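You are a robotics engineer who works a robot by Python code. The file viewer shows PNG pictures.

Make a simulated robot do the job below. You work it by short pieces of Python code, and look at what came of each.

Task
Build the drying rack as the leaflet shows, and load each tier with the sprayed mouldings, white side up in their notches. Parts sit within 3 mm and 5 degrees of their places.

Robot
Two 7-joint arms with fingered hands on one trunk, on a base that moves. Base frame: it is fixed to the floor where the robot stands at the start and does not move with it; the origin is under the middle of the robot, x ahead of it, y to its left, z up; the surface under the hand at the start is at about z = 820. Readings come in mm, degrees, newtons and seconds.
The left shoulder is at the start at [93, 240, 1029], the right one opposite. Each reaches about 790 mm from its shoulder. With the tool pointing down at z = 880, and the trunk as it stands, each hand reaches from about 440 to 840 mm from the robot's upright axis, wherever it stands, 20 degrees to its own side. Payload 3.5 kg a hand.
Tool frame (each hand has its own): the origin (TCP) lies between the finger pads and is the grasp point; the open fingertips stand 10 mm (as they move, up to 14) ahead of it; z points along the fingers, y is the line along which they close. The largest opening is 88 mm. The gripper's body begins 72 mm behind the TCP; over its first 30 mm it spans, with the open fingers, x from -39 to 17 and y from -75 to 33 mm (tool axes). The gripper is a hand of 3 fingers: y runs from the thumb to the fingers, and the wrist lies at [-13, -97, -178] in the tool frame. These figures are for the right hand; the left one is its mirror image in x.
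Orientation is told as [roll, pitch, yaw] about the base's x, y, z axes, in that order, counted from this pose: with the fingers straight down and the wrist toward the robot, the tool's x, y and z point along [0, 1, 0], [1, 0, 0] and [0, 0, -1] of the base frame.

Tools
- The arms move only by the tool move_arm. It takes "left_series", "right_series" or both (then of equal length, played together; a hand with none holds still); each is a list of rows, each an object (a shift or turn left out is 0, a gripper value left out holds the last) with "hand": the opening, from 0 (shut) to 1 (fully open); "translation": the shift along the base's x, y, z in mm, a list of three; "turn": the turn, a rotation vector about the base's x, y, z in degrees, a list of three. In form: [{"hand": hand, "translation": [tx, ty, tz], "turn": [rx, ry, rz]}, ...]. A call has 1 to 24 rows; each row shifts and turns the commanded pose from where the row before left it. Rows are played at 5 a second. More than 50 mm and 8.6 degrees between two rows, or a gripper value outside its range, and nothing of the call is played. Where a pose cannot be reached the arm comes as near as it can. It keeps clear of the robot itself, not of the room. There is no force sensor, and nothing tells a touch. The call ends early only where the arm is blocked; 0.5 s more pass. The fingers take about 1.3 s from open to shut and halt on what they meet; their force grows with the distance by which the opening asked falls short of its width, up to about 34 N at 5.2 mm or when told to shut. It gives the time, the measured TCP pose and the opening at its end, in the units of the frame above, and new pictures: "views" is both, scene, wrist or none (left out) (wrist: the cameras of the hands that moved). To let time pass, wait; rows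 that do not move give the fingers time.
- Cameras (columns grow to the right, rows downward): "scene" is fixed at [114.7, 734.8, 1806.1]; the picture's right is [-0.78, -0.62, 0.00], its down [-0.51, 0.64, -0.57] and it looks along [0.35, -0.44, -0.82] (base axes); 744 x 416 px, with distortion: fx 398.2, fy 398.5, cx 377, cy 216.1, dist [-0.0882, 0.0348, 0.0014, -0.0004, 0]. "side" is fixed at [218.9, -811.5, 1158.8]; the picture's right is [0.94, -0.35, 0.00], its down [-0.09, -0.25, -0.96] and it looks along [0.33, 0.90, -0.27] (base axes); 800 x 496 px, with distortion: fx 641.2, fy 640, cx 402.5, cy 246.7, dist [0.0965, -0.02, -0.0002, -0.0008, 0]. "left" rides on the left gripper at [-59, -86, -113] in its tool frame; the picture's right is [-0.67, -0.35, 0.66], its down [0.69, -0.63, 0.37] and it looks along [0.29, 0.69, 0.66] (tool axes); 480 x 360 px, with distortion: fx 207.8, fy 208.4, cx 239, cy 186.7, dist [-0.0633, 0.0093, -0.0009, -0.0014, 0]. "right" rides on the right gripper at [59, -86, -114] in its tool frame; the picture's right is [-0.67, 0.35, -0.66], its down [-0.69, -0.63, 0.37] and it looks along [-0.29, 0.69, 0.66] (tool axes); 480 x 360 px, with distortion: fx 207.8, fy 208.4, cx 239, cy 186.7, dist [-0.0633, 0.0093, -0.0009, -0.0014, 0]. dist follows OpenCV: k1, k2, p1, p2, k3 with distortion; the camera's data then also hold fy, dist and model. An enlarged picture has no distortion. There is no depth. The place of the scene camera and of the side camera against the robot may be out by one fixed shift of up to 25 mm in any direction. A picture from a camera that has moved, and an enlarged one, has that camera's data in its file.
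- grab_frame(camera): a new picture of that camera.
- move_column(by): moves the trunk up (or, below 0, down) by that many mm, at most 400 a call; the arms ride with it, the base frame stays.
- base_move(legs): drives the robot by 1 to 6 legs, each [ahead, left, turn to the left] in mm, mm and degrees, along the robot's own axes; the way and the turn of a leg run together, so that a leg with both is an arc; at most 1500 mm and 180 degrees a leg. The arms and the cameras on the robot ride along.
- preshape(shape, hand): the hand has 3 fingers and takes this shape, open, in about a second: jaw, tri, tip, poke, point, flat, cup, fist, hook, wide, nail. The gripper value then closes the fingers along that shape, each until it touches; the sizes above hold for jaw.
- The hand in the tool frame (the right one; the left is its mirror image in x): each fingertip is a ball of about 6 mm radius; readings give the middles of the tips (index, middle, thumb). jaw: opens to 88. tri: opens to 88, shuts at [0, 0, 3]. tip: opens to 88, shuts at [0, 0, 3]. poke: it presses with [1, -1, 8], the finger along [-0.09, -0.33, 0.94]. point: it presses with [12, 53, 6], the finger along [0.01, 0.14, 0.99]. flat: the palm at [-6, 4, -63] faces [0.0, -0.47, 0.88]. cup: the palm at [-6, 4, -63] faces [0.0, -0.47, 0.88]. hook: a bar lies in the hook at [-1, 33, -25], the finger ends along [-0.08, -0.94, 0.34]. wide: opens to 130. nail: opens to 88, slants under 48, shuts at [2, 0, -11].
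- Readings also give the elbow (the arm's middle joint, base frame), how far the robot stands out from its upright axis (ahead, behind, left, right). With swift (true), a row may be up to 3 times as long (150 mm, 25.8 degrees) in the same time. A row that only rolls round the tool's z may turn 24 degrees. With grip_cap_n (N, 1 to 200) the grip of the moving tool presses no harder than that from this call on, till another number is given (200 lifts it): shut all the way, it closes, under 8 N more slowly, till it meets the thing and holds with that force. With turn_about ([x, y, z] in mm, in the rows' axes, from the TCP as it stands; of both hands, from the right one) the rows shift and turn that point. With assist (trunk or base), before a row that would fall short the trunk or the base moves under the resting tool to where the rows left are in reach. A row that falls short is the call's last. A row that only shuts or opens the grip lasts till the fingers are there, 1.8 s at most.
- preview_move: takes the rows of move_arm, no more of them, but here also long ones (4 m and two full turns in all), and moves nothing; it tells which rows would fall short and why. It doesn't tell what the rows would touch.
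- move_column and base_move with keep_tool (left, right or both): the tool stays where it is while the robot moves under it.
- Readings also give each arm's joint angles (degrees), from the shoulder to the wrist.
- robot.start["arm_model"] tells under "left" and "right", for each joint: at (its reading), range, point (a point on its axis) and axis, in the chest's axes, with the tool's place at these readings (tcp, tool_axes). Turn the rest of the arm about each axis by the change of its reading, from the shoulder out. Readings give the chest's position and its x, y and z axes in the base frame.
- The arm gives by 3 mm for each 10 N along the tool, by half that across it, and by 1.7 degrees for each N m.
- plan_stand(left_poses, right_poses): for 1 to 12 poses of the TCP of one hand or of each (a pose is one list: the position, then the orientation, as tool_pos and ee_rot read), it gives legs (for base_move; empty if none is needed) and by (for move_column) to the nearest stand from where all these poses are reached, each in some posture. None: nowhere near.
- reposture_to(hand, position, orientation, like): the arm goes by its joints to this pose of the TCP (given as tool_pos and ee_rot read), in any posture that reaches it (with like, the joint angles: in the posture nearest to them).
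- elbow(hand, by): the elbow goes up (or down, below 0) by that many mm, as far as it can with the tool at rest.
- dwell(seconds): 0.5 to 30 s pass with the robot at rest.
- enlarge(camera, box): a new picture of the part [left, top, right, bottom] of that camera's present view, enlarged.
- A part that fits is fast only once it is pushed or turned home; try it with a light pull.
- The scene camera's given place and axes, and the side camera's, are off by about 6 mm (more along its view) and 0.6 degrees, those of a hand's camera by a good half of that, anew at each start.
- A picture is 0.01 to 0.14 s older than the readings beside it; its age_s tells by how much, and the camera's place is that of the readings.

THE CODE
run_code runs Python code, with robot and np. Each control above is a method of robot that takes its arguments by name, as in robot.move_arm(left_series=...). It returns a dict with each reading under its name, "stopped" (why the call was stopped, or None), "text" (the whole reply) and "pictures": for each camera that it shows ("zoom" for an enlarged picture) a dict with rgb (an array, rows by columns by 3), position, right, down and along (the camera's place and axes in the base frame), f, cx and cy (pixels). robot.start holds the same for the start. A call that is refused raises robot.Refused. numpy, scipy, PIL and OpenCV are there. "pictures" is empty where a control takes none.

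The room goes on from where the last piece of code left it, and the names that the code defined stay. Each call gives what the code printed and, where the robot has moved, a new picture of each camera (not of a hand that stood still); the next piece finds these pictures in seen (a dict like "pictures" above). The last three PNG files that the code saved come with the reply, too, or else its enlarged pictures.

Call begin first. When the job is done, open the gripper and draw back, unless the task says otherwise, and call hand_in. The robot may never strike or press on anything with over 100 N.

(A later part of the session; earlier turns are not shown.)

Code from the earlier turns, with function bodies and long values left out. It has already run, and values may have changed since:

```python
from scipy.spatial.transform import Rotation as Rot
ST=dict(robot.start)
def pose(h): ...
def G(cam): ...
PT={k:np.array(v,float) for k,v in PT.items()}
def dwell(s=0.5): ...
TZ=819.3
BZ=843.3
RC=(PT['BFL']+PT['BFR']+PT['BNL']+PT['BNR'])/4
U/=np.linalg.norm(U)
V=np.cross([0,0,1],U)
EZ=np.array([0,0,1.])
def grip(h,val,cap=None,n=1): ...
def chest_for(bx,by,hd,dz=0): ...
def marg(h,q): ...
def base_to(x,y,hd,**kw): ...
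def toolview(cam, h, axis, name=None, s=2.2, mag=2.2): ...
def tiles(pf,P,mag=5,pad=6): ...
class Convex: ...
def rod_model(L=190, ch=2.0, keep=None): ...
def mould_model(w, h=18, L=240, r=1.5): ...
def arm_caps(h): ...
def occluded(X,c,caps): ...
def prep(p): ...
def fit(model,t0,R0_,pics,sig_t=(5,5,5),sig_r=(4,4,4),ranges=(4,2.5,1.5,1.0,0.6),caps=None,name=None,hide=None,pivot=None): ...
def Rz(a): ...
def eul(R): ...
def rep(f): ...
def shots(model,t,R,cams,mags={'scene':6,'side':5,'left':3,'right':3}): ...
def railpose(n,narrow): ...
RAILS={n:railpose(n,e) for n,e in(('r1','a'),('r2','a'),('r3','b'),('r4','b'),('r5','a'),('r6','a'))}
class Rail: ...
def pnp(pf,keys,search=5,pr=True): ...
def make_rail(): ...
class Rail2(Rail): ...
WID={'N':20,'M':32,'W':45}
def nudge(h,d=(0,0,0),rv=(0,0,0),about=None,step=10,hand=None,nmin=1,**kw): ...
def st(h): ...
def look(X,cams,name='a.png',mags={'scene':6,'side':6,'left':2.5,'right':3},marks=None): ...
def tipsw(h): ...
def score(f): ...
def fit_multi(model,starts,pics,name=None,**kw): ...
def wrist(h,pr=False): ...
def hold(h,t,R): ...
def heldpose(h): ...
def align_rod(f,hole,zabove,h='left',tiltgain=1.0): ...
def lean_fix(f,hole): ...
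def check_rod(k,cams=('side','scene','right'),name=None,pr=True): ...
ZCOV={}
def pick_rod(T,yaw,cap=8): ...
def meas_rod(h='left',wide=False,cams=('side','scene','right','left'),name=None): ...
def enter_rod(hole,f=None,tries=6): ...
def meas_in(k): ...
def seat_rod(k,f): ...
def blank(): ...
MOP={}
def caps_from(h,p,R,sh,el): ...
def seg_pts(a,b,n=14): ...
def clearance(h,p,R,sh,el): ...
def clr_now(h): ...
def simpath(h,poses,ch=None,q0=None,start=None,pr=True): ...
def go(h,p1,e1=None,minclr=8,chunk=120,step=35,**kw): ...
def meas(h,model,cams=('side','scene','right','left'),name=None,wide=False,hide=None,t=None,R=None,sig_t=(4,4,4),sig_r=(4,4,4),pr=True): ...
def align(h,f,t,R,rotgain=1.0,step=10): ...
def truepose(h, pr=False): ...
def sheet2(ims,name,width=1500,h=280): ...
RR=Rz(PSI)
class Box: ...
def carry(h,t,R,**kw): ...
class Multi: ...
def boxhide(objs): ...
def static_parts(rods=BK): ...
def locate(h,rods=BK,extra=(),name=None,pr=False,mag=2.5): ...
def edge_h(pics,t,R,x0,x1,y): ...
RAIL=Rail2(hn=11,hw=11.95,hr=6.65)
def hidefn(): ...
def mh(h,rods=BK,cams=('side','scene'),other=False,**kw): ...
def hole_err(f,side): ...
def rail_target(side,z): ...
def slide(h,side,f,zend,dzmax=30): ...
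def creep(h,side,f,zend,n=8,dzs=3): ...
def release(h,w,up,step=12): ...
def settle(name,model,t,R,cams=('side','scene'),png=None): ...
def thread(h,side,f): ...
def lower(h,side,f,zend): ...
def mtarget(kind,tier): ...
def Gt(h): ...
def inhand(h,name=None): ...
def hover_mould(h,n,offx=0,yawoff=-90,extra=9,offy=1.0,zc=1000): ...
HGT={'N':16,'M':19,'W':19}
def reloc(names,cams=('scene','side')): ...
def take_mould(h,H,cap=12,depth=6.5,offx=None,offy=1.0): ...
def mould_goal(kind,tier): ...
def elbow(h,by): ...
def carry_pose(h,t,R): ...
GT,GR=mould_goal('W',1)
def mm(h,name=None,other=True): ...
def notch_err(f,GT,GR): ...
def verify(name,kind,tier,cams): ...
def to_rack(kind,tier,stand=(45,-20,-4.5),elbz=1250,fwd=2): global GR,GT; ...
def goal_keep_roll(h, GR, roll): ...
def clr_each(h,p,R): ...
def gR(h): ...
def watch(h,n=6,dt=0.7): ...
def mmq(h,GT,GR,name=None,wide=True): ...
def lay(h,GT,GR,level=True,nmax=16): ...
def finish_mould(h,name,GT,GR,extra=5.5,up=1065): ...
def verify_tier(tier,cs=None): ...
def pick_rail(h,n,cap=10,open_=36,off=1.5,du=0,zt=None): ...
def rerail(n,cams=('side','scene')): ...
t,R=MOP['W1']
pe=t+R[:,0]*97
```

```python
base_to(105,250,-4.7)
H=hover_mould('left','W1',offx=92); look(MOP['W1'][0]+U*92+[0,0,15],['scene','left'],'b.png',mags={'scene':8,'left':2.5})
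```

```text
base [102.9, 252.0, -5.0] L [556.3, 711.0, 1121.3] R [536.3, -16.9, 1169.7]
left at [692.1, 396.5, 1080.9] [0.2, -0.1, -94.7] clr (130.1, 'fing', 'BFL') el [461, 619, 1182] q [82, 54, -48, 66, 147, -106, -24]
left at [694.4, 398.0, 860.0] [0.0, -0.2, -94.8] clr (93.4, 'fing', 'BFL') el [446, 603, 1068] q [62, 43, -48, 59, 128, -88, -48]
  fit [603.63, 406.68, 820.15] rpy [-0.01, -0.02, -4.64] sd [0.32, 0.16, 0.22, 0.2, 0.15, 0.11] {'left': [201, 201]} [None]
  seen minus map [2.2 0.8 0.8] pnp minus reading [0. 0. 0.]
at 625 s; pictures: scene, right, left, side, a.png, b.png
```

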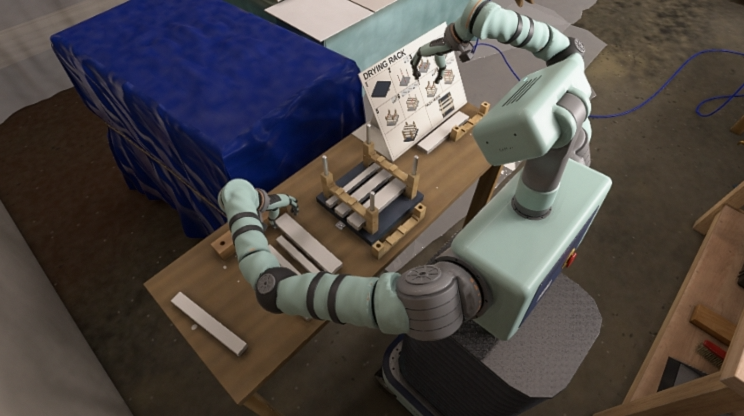

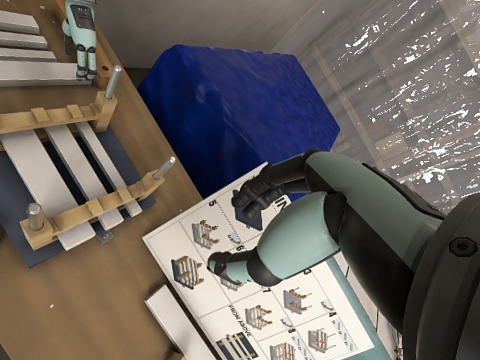

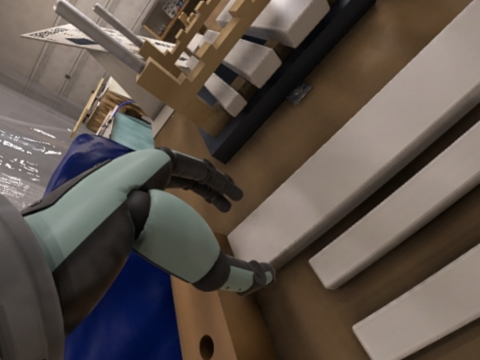

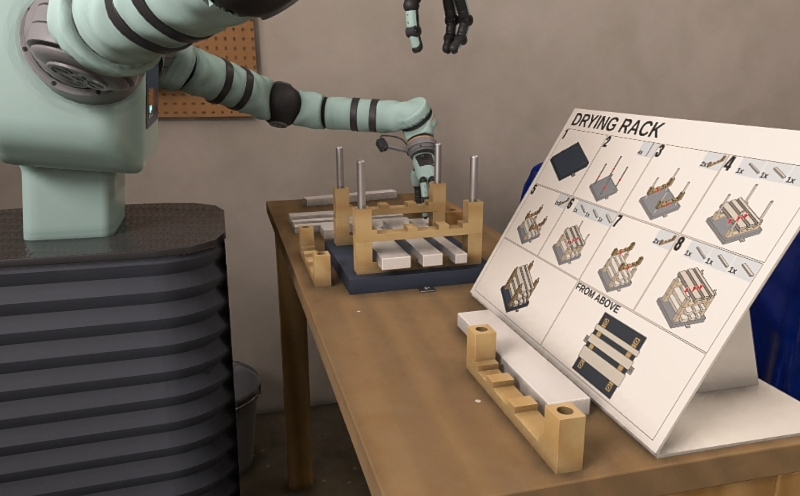

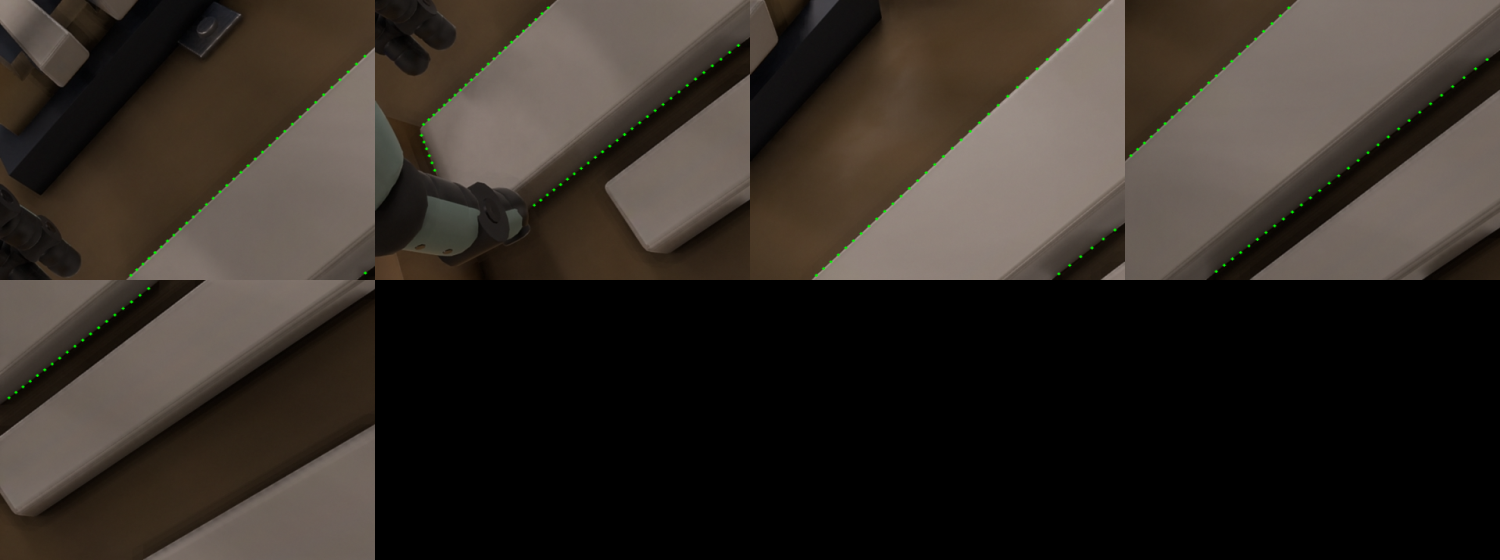

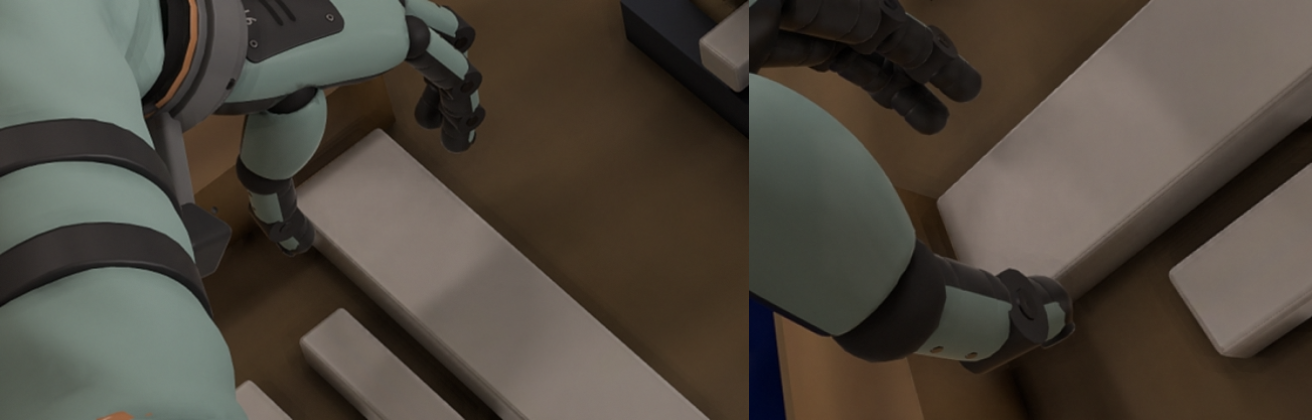

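```python
def grab_only(h,H,cap=12,depth=6.5):
    n=H['n']; t,R=MOP[n]; k=n[0]; d=np.clip(H['f']['t']-t,-3.5,3.5)*np.array([0.8,0.8,0.5])
    p,Ra=pose(h); tg=H['tg']+d; tg[2]=TZ+d[2]+HGT[k]-depth+3; rv=Rot.from_matrix(H['Rt']@Ra.T).as_rotvec(degrees=True)
    nudge(h,[tg[0]-p[0],tg[1]-p[1],-6],rv*0.7); nudge(h,[0,0,tg[2]-p[2]+6],step=5); st(h)
    grip(h,0,cap=cap); dwell(0.5); st(h); assert WID[k]-9<ST[h+'_gripper_width']<WID[k]+2
grab_only('left',H,cap=14,depth=8)
nudge('left',-V*9-U*2,step=3); t,R=MOP['W1']; MOP['W1']=(t-V*9-U*2,R); reloc(['W1'],cams=('scene','side',Gt('left')))
look(MOP['W1'][0],['scene','left'],'b.png',mags={'scene':5,'left':1.2})
```

```text
left [695.3, 397.7, 834.2] [0.1, -0.1, -94.8] w 53.0 tips [[-7.0, 33.6, 4.0], [6.5, 33.7, 3.0], [-0.2, -34.5, 2.1]] q [61, 40, -47, 55, 126, -87, -52] el [445.0, 591.7, 1057.1]
left [695.4, 397.4, 834.3] [0.1, -0.1, -94.8] w 38.8 tips [[-7.3, 25.9, 3.2], [6.7, 25.4, 3.0], [-0.6, -27.2, 2.5]] q [61, 40, -47, 55, 126, -87, -52] el [445.0, 591.7, 1057.1]
W1 [0.2 2.7 0. ] -6.17 {'scene': [232, 239], 'side': [40, 64], 'left': [5, 158]}
at 630 s; pictures: scene, left, side, b.png
```

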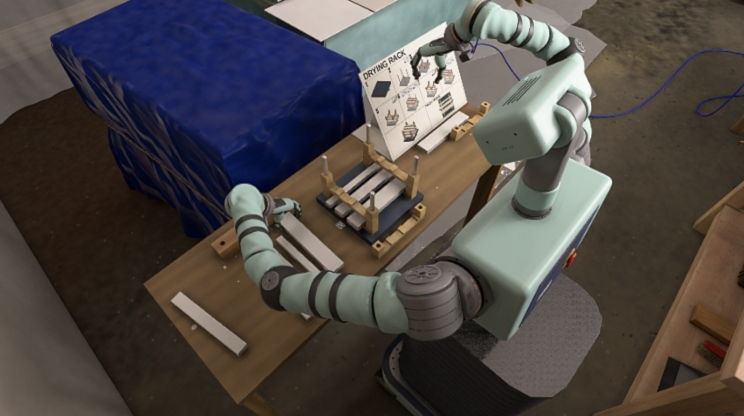

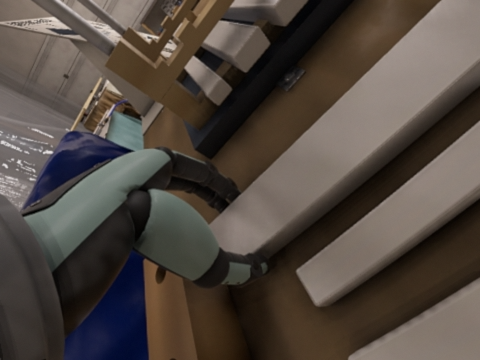

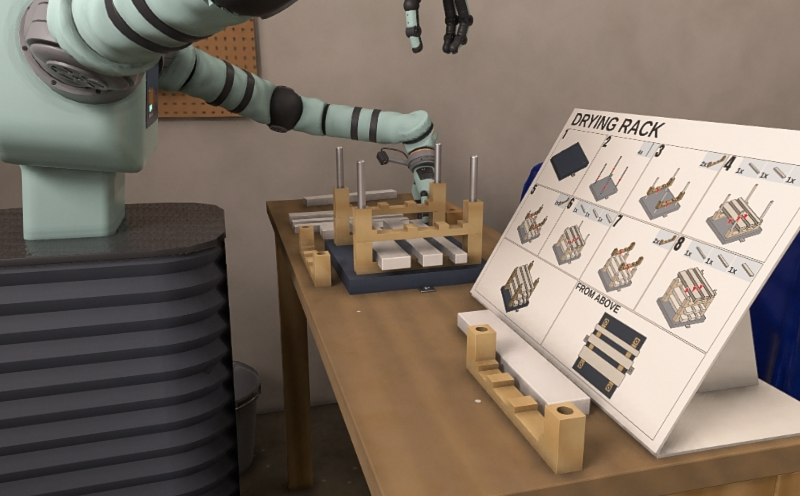

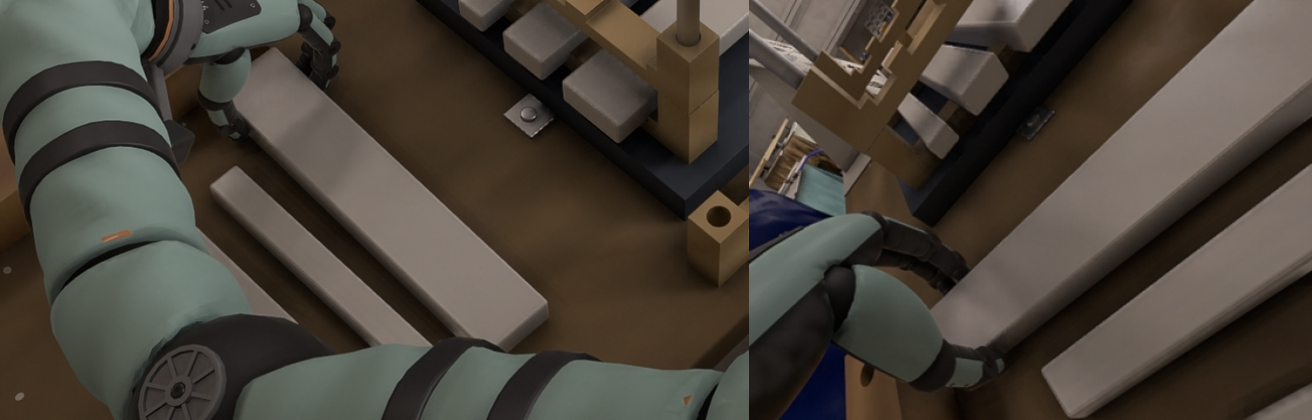

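```python
nudge('left',-V*14-U*4,step=3); grip('left',54/88); nudge('left',[0,0,40],step=7)
t,R=MOP['W1']; MOP['W1']=(t-V*14-U*4,R); reloc(['W1']); reloc(['W1','N1']); print(((MOP['W1'][0]-RC)@RR).round(1))
H=hover_mould('left','W1',zc=900)
```

```text
W1 [-0.2 -0.2  0. ] -5.24 {'scene': [250, 262], 'side': [35, 49]}
W1 [-0.  0.  0.] -5.24 {'scene': [251, 262], 'side': [43, 49]}
N1 [-0.   0.1  0. ] -4.48 {'scene': [101, 104], 'side': [63, 85]}
[ 13.4 214.2 -24. ]
left at [593.2, 384.3, 901.2] [-0.2, 0.1, -95.0] clr (94.1, 'fing', 'BFL') el [402, 677, 1083] q [55, 59, -49, 96, 124, -78, -30]
left at [593.8, 384.7, 859.4] [-0.3, 0.1, -95.1] clr (94.1, 'fing', 'BFL') el [397, 669, 1065] q [51, 56, -49, 93, 120, -76, -34]
  fit [595.34, 387.05, 818.17] rpy [0.02, 0.0, -5.17] sd [0.16, 0.08, 0.14, 0.19, 0.12, 0.07] {'left': [197, 198]} [None]
  seen minus map [ 1.6  1.1 -1.1] pnp minus reading [-0.9 -0.6  0.4]
at 637 s; pictures: scene, left, side, a.png
```

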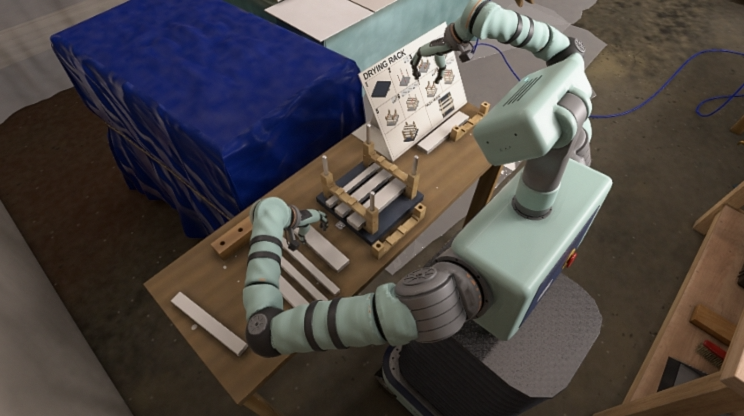

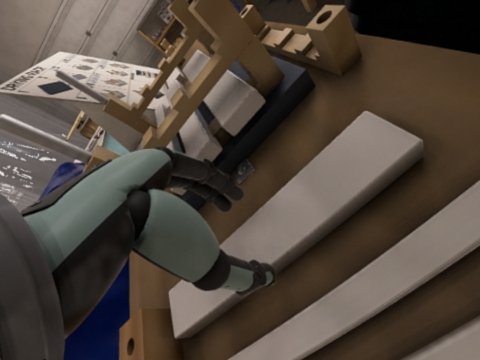

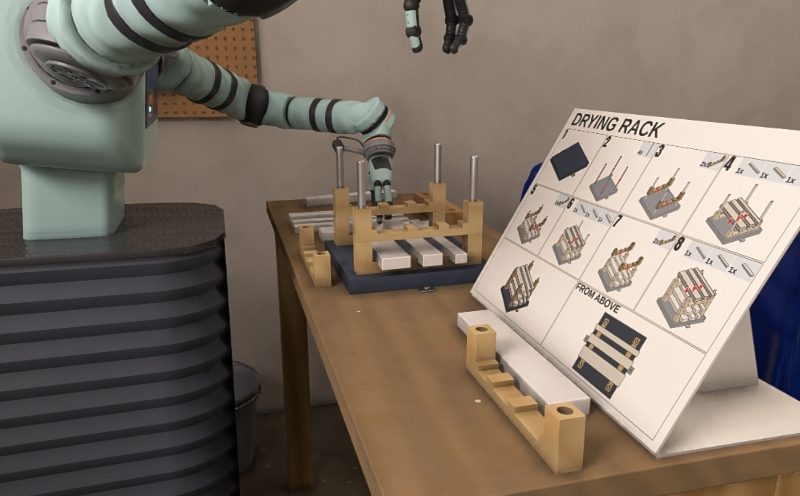

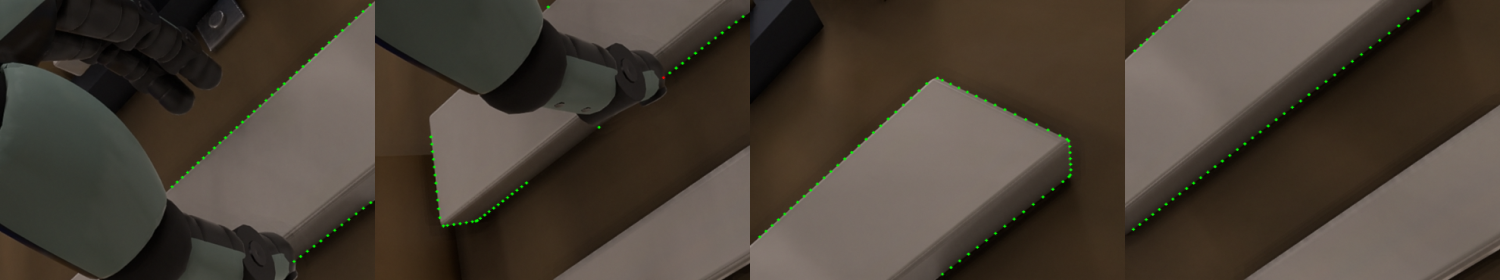

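```python
f=take_mould('left',H,cap=12,depth=6.5)
to_rack('W',2)
st('right')
```

```text
fit [595.34, 387.05, 818.18] rpy [0.03, 0.01, -5.17] sd [0.16, 0.08, 0.14, 0.19, 0.11, 0.06] {'left': [210, 212]} [None]
  seen minus map [ 1.7  1.1 -1.1]
left [595.4, 386.2, 833.6] [0.1, 0.1, -95.5] w 54.4 tips [[-8.1, 31.4, 4.4], [6.9, 32.8, 3.1], [-0.1, -33.2, 3.1]] q [49, 53, -49, 90, 118, -75, -38] el [393.3, 665.4, 1049.8]
left [595.5, 386.3, 833.3] [0.1, 0.1, -95.4] w 40.0 tips [[-7.2, 26.1, 2.8], [6.9, 26.9, 2.9], [0.3, -27.4, 1.6]] q [49, 53, -49, 90, 118, -75, -38] el [393.3, 665.4, 1049.8]
  fit [595.33, 388.28, 868.98] rpy [-0.07, -0.68, -5.64] sd [0.23, 0.14, 0.17, 0.46, 0.11, 0.09] {'left': [234, 238]} [None]
  in hand [ 0.9 -1.8 14.2] tips in part frame [[-8.1, -27.0, 11.5], [6.1, -28.7, 11.2], [0.3, 25.4, 12.3]]
left at [595.0, 387.7, 1065.2] [0.1, 0.1, -95.4] clr (124.1, 'fing', 'BFL') el [415, 682, 1175] q [73, 66, -46, 98, 143, -93, -16]
left at [601.1, 480.3, 1065.2] [0.3, -0.3, -7.7] clr (219.9, 'fing', 'BFL') el [336, 740, 1230] q [76, 89, -56, 125, 96, -82, 81]
base [44.2, -19.0, -4.9] L [544.9, 208.0, 1066.0] R [478.8, -293.0, 1168.9]
left at [523.2, 176.0, 1060.8] [-0.7, 0.3, -4.6] clr (102.8, 'thumb', 'BNR') el [300, 458, 1230] q [80, 86, -58, 131, 96, -90, 96]
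elbow [290.9, 455.5, 1250.4] [88, 88, -68, 131, 95, -85, 95] [523.3, 176.0, 1060.8]
  fit [522.13, 176.22, 1046.22] rpy [1.03, 1.18, 84.99] sd [0.16, 0.29, 0.19, 0.15, 0.49, 0.11] {'left': [206, 234]} [None]
  in hand [ 0.3 -1.1 14.6] tips in part frame [[-6.8, -25.1, 11.7], [7.5, -26.9, 10.6], [0.6, 26.0, 12.6]]
   [520, 176, 919] -4 err 0 marg 11 clr 38 cam BNR [70, 79, -76, 131, 63, -77, 105] el [316, 449, 1177]
right [479.2, -292.5, 1168.9] [0.1, 0.0, 15.0] w 37.3 tips [[7.0, 24.6, 3.4], [-7.3, 25.4, 3.7], [0.2, -26.0, 3.5]] q [76, 82, -32, 120, 121, -102, 70] el [223.4, -531.6, 1225.1]
at 654 s; pictures: scene, right, left, side, b.png, a.png
```

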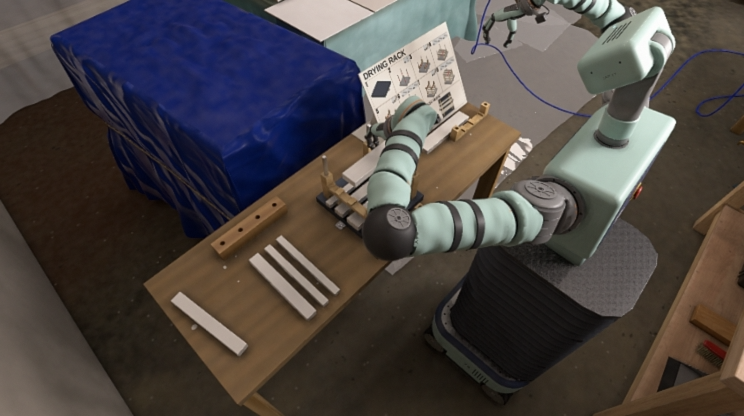

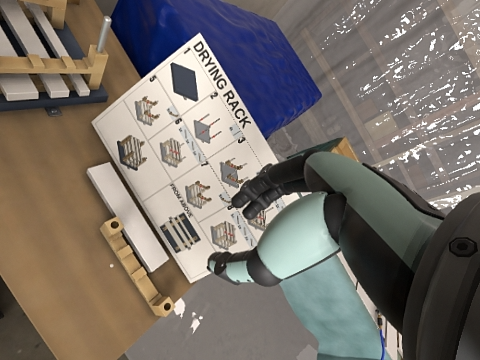

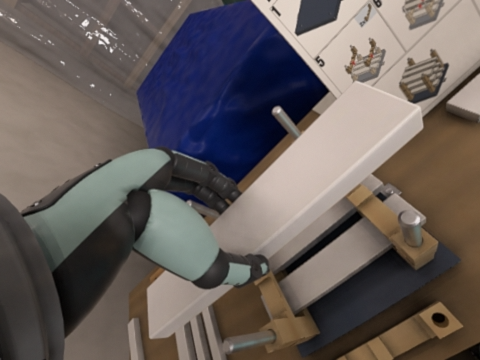

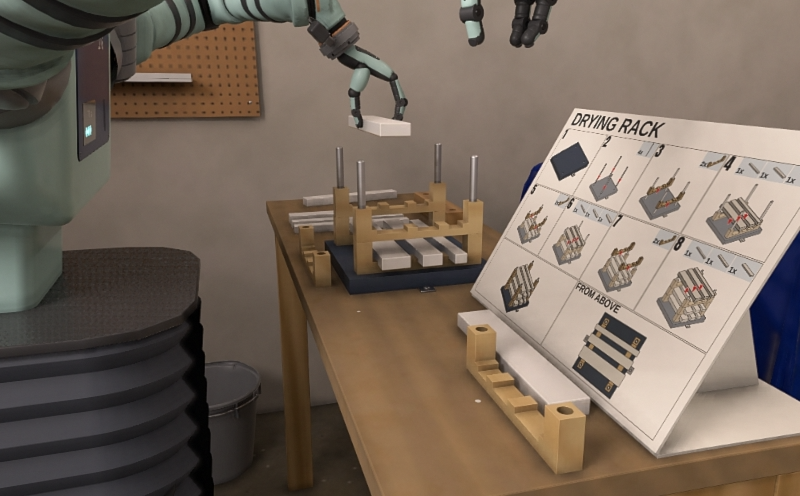

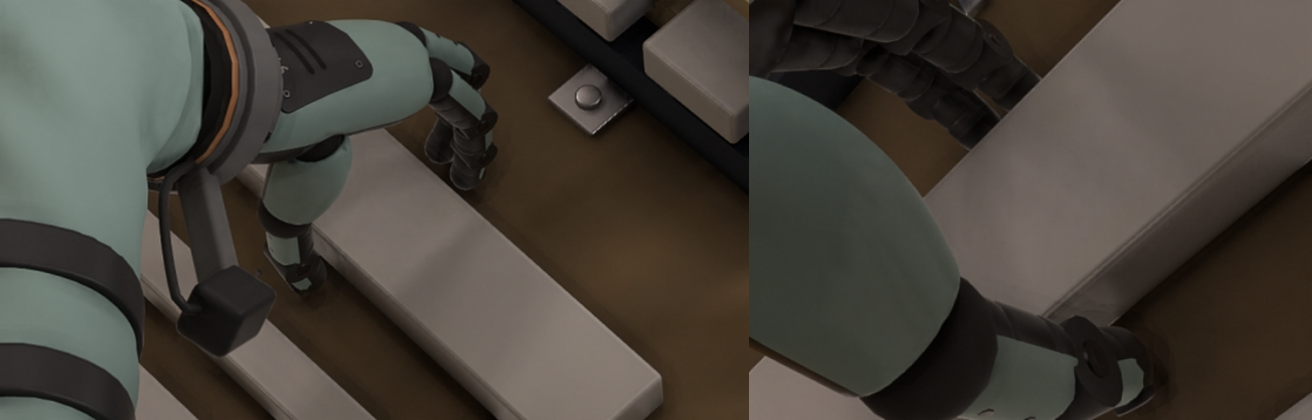

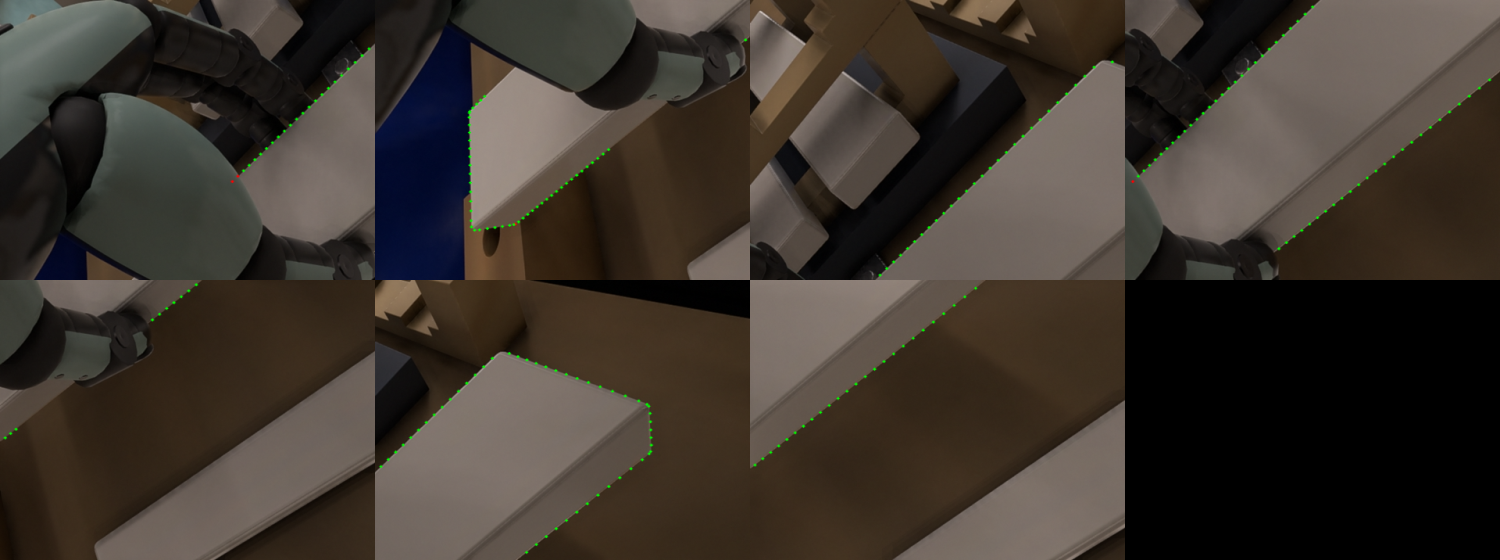

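```python
go('right',[470,-170,1130],[0,0,25])
carry('left',GT+EZ*90+U*5,GR,step=15); f,e=mmq('left',GT,GR)
carry('left',GT+EZ*28+U*1.5,GR,step=12); f,e=mmq('left',GT,GR,name='a.png')
```

```text
right at [470.4, -167.2, 1130.6] [0.0, -0.1, 24.9] clr (227.6, 'fing', 'leaflet') el [303, -477, 1212] q [85, 64, -43, 126, 112, -102, 82]
left at [526.7, 176.0, 1009.0] [0.9, -0.7, -4.1] clr (70.3, 'thumb', 'BNR') el [307, 451, 1222] q [82, 84, -71, 132, 83, -84, 100]
   ends [[4.1, 0.3, 89.7], [6.0, 0.4, 90.2]] roll 1.6 {'side': 165, 'scene': 101, 'left': 136, 'right': 64} (70.3, 'thumb', 'BNR') 38.5
left at [522.5, 175.3, 947.3] [0.8, -2.0, -4.6] clr (53.2, 'flange', 'BNL') el [314, 453, 1197] q [74, 81, -76, 133, 66, -79, 105]
   ends [[0.2, -0.4, 28.1], [1.3, -0.4, 28.3]] roll -0.5 {'side': 134, 'scene': 35, 'left': 156, 'right': 130} (53.2, 'flange', 'BNL') 38.5
at 660 s; pictures: scene, right, left, side, a.png
```

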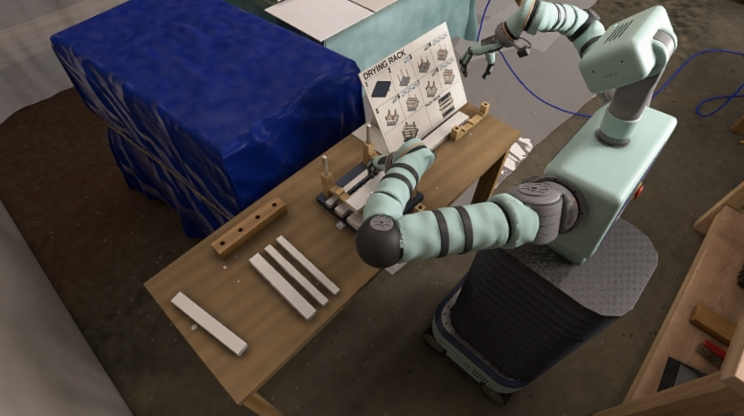

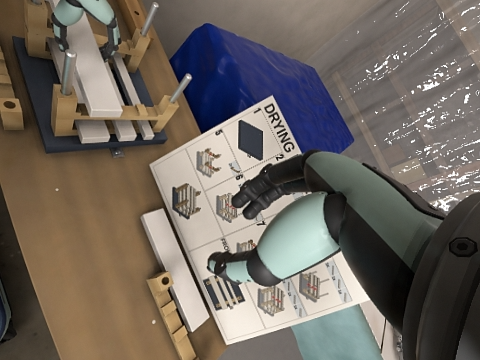

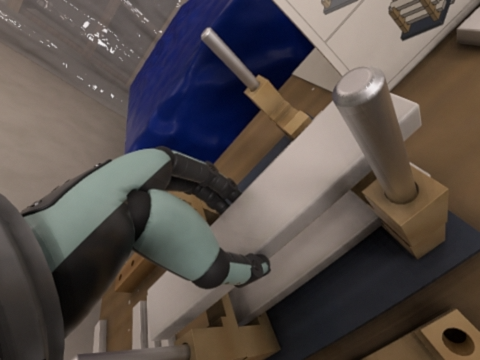

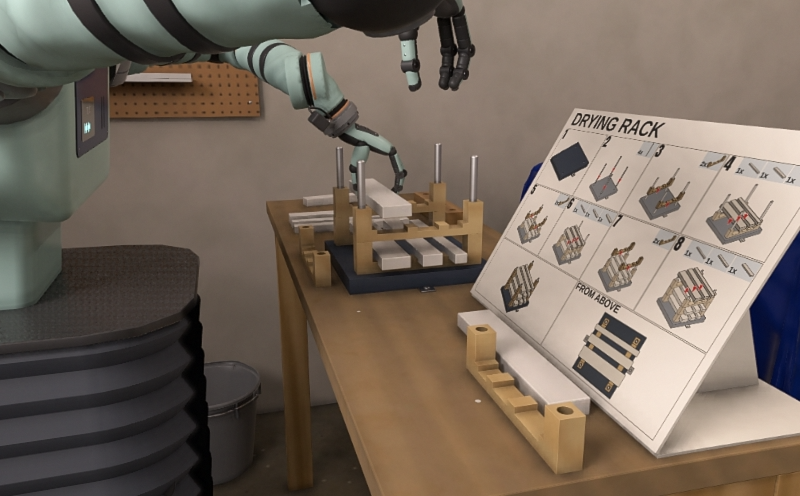

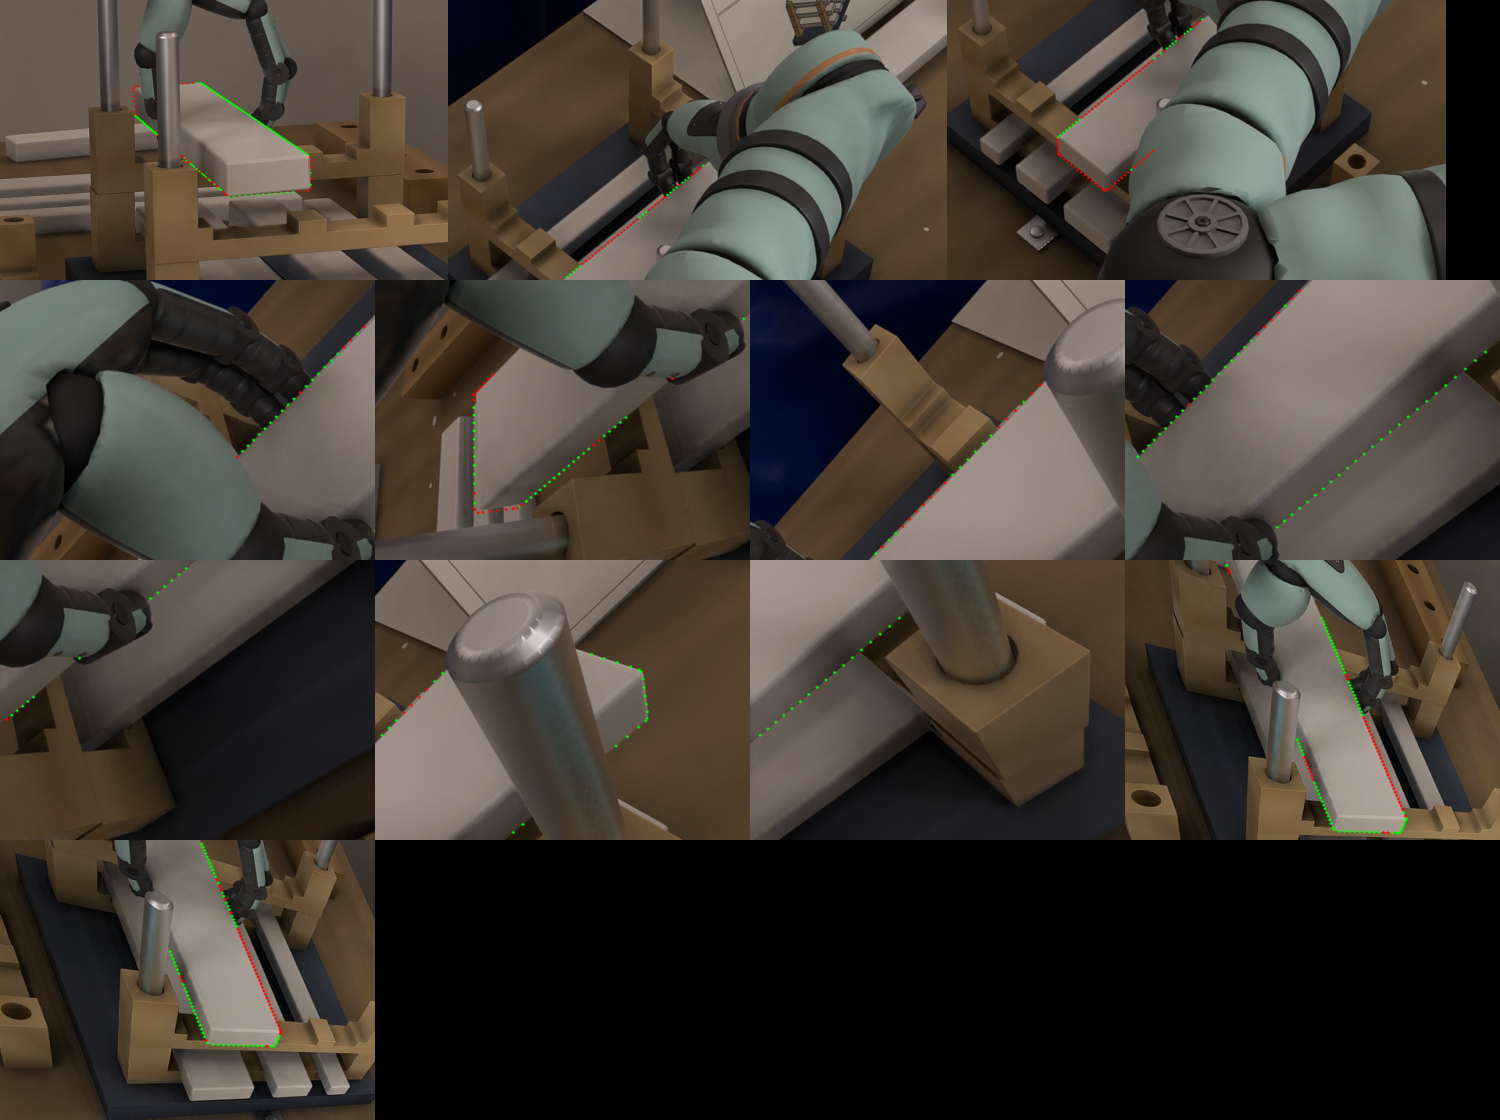

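```python
f,e=lay('left',GT,GR); look(GT-V*85,['side','right'],mags={'side':8,'right':5})
```

```text
ends [[0.2, -0.3, 28.1], [1.3, -0.3, 28.3]] roll -0.5 {'side': 132, 'scene': 34, 'left': 152, 'right': 128} (53.2, 'flange', 'BNL') 38.5
   ends [[1.9, 1.3, 9.0], [-0.2, 1.3, 9.5]] roll -0.5 {'side': 129, 'scene': 46, 'left': 159, 'right': 114} (42.6, 'flange', 'BNL') 38.5
   ends [[1.1, -0.1, 10.3], [-1.0, -0.1, 9.5]] roll -0.0 {'side': 128, 'scene': 37, 'left': 147, 'right': 96} (43.7, 'cam', 'BNR') 38.3
   ends [[-0.3, -0.2, 10.3], [0.1, -0.2, 9.7]] roll 0.3 {'side': 115, 'scene': 44, 'left': 149, 'right': 111} (42.4, 'cam', 'BNR') 38.3
   ends [[-0.8, 0.1, 5.3], [-0.2, 0.1, 5.7]] roll 0.9 {'side': 87, 'scene': 32, 'left': 162, 'right': 85} (39.4, 'cam', 'BNR') 38.3
   ends [[-0.8, -0.5, 0.8], [-0.4, -0.5, 1.1]] roll 0.9 {'side': 80, 'scene': 65, 'left': 131, 'right': 90} (37.2, 'cam', 'BNR') 38.3
   ends [[-0.3, -0.3, 0.7], [-0.1, -0.3, 0.5]] roll 0.9 {'side': 109, 'scene': 48, 'left': 131, 'right': 80} (38.0, 'cam', 'BNR') 38.7
at 664 s; pictures: scene, left, side, a.png
```

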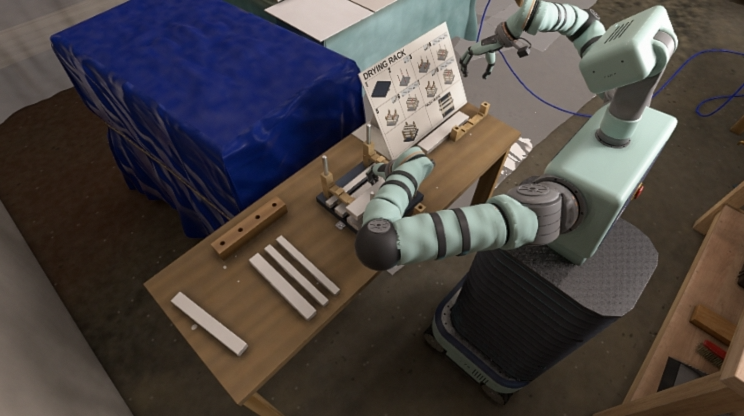

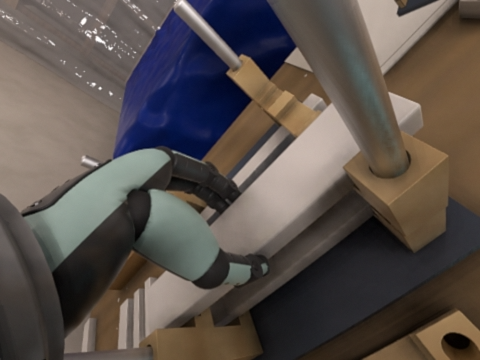

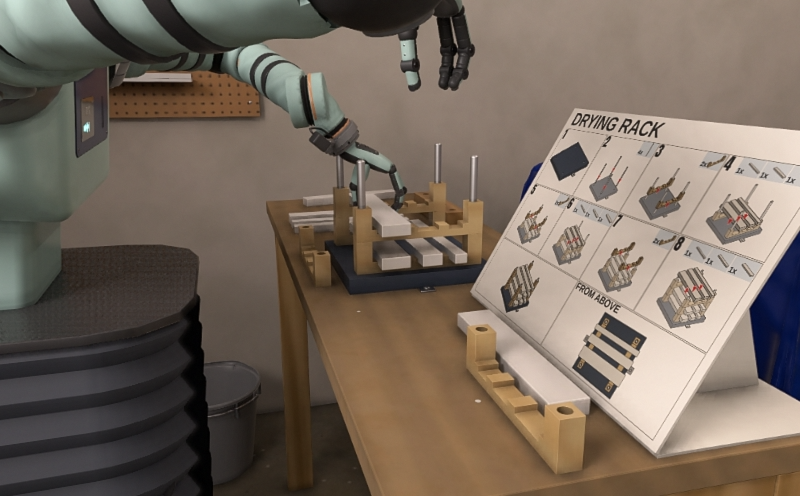

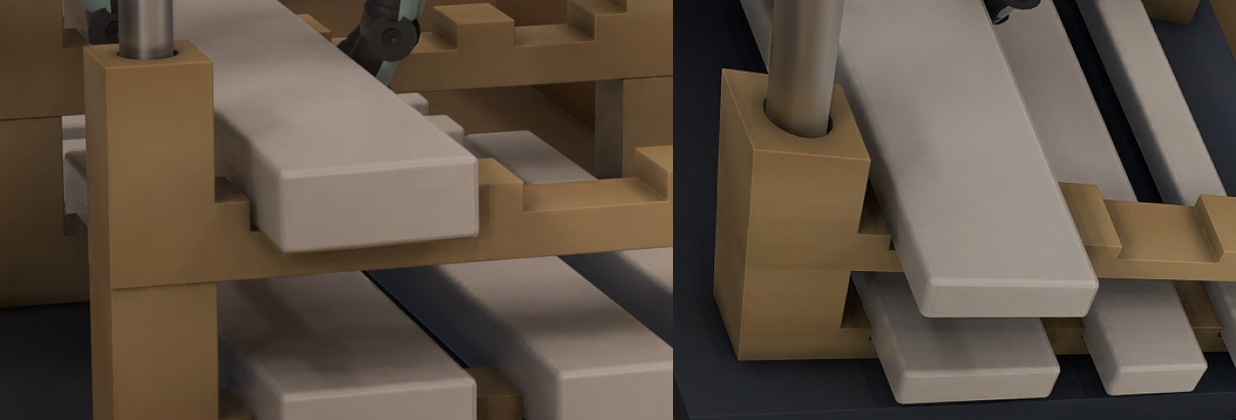

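```python
finish_mould('left','W@2',GT,GR)
go('left',[545,208,1100],[0,0,-8])
cs=[c for c in(G('side'),G('scene'),locate('right'),locate('left')) if c.get('n',1)>0]; verify('W@2','W',2,cs)
go('right',[470,-200,1170],[0,0,25])
t,R=MOP['M3']
for stand in[(110,350),(120,420),(125,480),(130,540)]:
    ch=chest_for(stand[0],stand[1],-4.7); print(stand, np.array(stand)@U[:2])
    x,y,_=ST['robot x, y, heading']
    simpath('left',[[t[0],t[1],1080,0,0,-84.8],[t[0],t[1],835,0,0,-84.8]],ch=ch)
```

```text
open 50.1 [[-7.3, 30.8, 2.9], [7.6, 31.2, 4.2], [0.6, -33.1, 2.4]] -2.3
left at [520.7, 175.3, 1065.3] [1.1, -1.9, -4.3] clr (103.3, 'thumb', 'BNR') el [296, 453, 1248] q [88, 87, -68, 133, 93, -88, 98]
left at [545.3, 209.2, 1100.5] [-0.2, -0.5, -7.6] clr (123.7, 'thumb', 'BNL') el [273, 464, 1258] q [88, 92, -64, 124, 102, -82, 79]
  fit [519.8, 176.75, 903.83] rpy [-0.83, 0.03, 85.46] sd [0.06, 0.12, 0.09, 0.06, 0.29, 0.03] {'side': [91, 127], 'scene': [23, 103], 'right': [121, 234], 'left': [348, 373]} [None, None, 2669, 2344]
W@2 error (fwd,left,up) [0.46, -0.16, -0.49] deg [-0.1, -0.82, -0.08]
right at [469.2, -202.1, 1170.6] [0.1, -0.1, 24.9] clr (246.0, 'fing', 'leaflet') el [283, -495, 1229] q [85, 70, -38, 122, 120, -104, 76]
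(110, 350) 82.46001398440158
   [631, 729, 1080] -84 err 0 marg 3 clr 274 upper table [61, 82, -35, 70, 161, -116, -33] el [357, 832, 1186]
   [631, 729, 835] -84 err 0 marg 5 clr 104 fore table [39, 65, -33, 62, 138, -93, -61] el [353, 813, 1067]
(120, 420) 86.98832779339116
   [631, 729, 1080] -84 err 0 marg 4 clr 308 upper table [74, 87, -57, 85, 160, -95, -36] el [360, 902, 1223]
   [631, 729, 835] -84 err 0 marg 5 clr 104 fore table [50, 73, -61, 78, 144, -69, -64] el [374, 891, 1114]
(125, 480) 87.30911790708141
   [631, 729, 1080] -84 err 0 marg 10 clr 301 upper table [75, 84, -56, 93, 154, -89, -29] el [380, 954, 1219]
   [631, 729, 835] -84 err 0 marg 12 clr 104 fore table [51, 70, -60, 86, 134, -64, -54] el [389, 942, 1105]
(130, 540) 87.62990802077168
   [631, 729, 1080] -84 err 0 marg 17 clr 291 upper table [77, 78, -55, 98, 147, -84, -20] el [409, 998, 1212]
   [631, 729, 835] -84 err 0 marg 19 clr 104 fore table [53, 65, -60, 91, 124, -61, -43] el [409, 986, 1091]
at 672 s; pictures: scene, right, left, side, 5326_zoom.png, 5327_zoom.png, 5328_zoom.png
```

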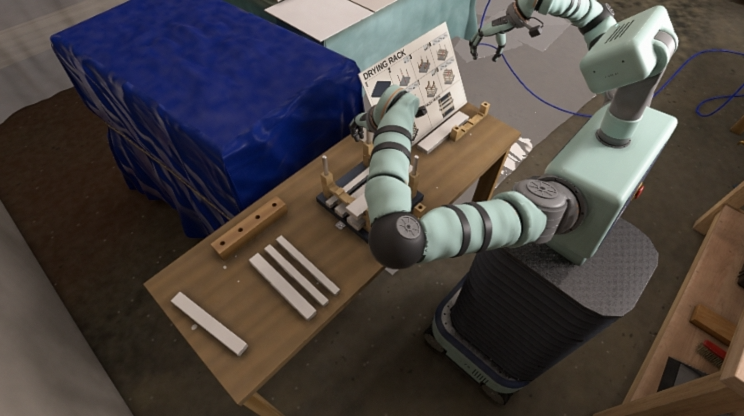

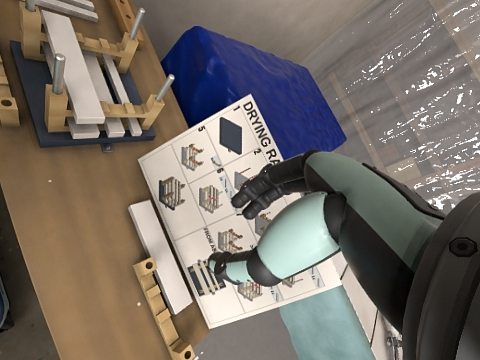

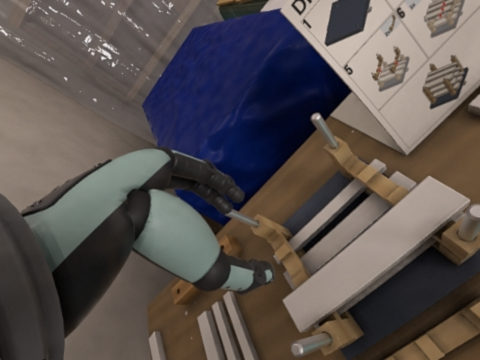

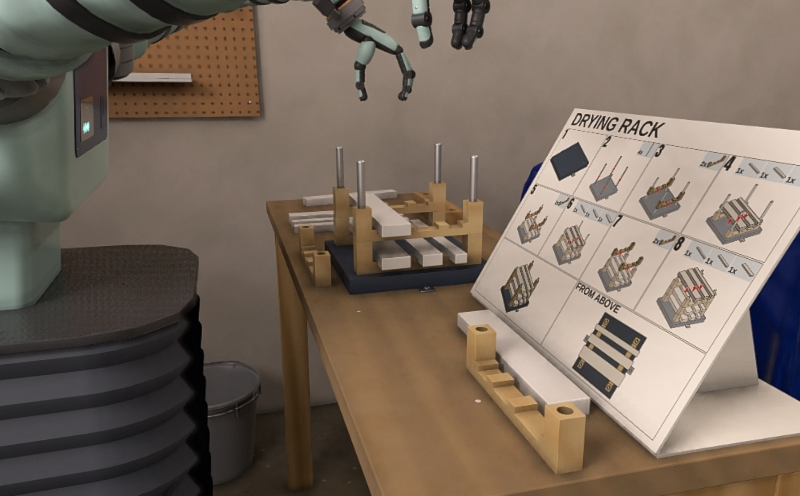

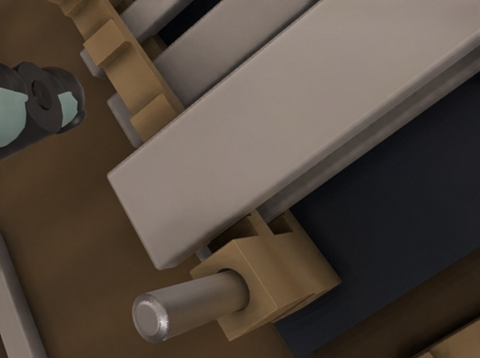

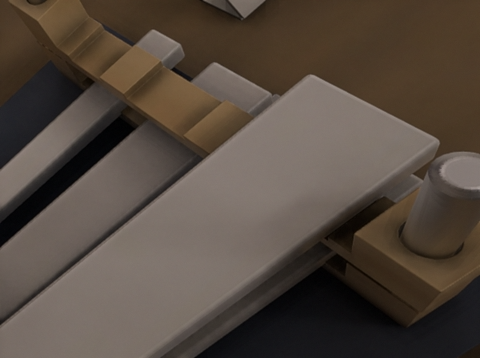

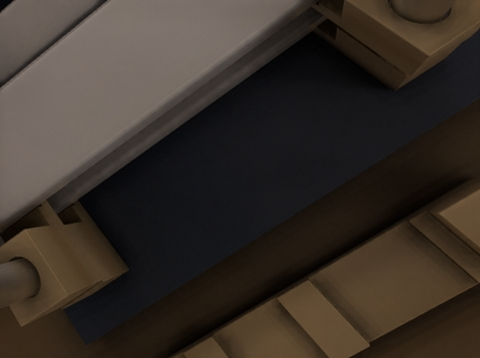

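```python
base_to(118,400,-4.7)
H=hover_mould('left','M3')
```

```text
base [119.3, 393.7, -4.6] L [617.4, 625.6, 1099.2] R [541.6, 214.5, 1168.0]
left at [630.4, 727.8, 1080.1] [0.3, -0.1, -85.0] clr (306.9, 'upper', 'table') el [351, 883, 1219] q [72, 88, -55, 82, 162, -99, -38]
left at [631.0, 729.2, 860.7] [-0.3, 0.0, -84.4] clr (129.6, 'fore', 'table') el [366, 872, 1130] q [51, 76, -59, 77, 147, -74, -63]
  fit [632.78, 731.01, 819.36] rpy [-0.01, 0.0, 5.14] sd [0.17, 0.11, 0.16, 0.2, 0.13, 0.07] {'left': [219, 233]} [None]
  seen minus map [1.3 1.5 0.1] pnp minus reading [0. 0. 0.]
at 682 s; pictures: scene, right, left, side, a.png
```

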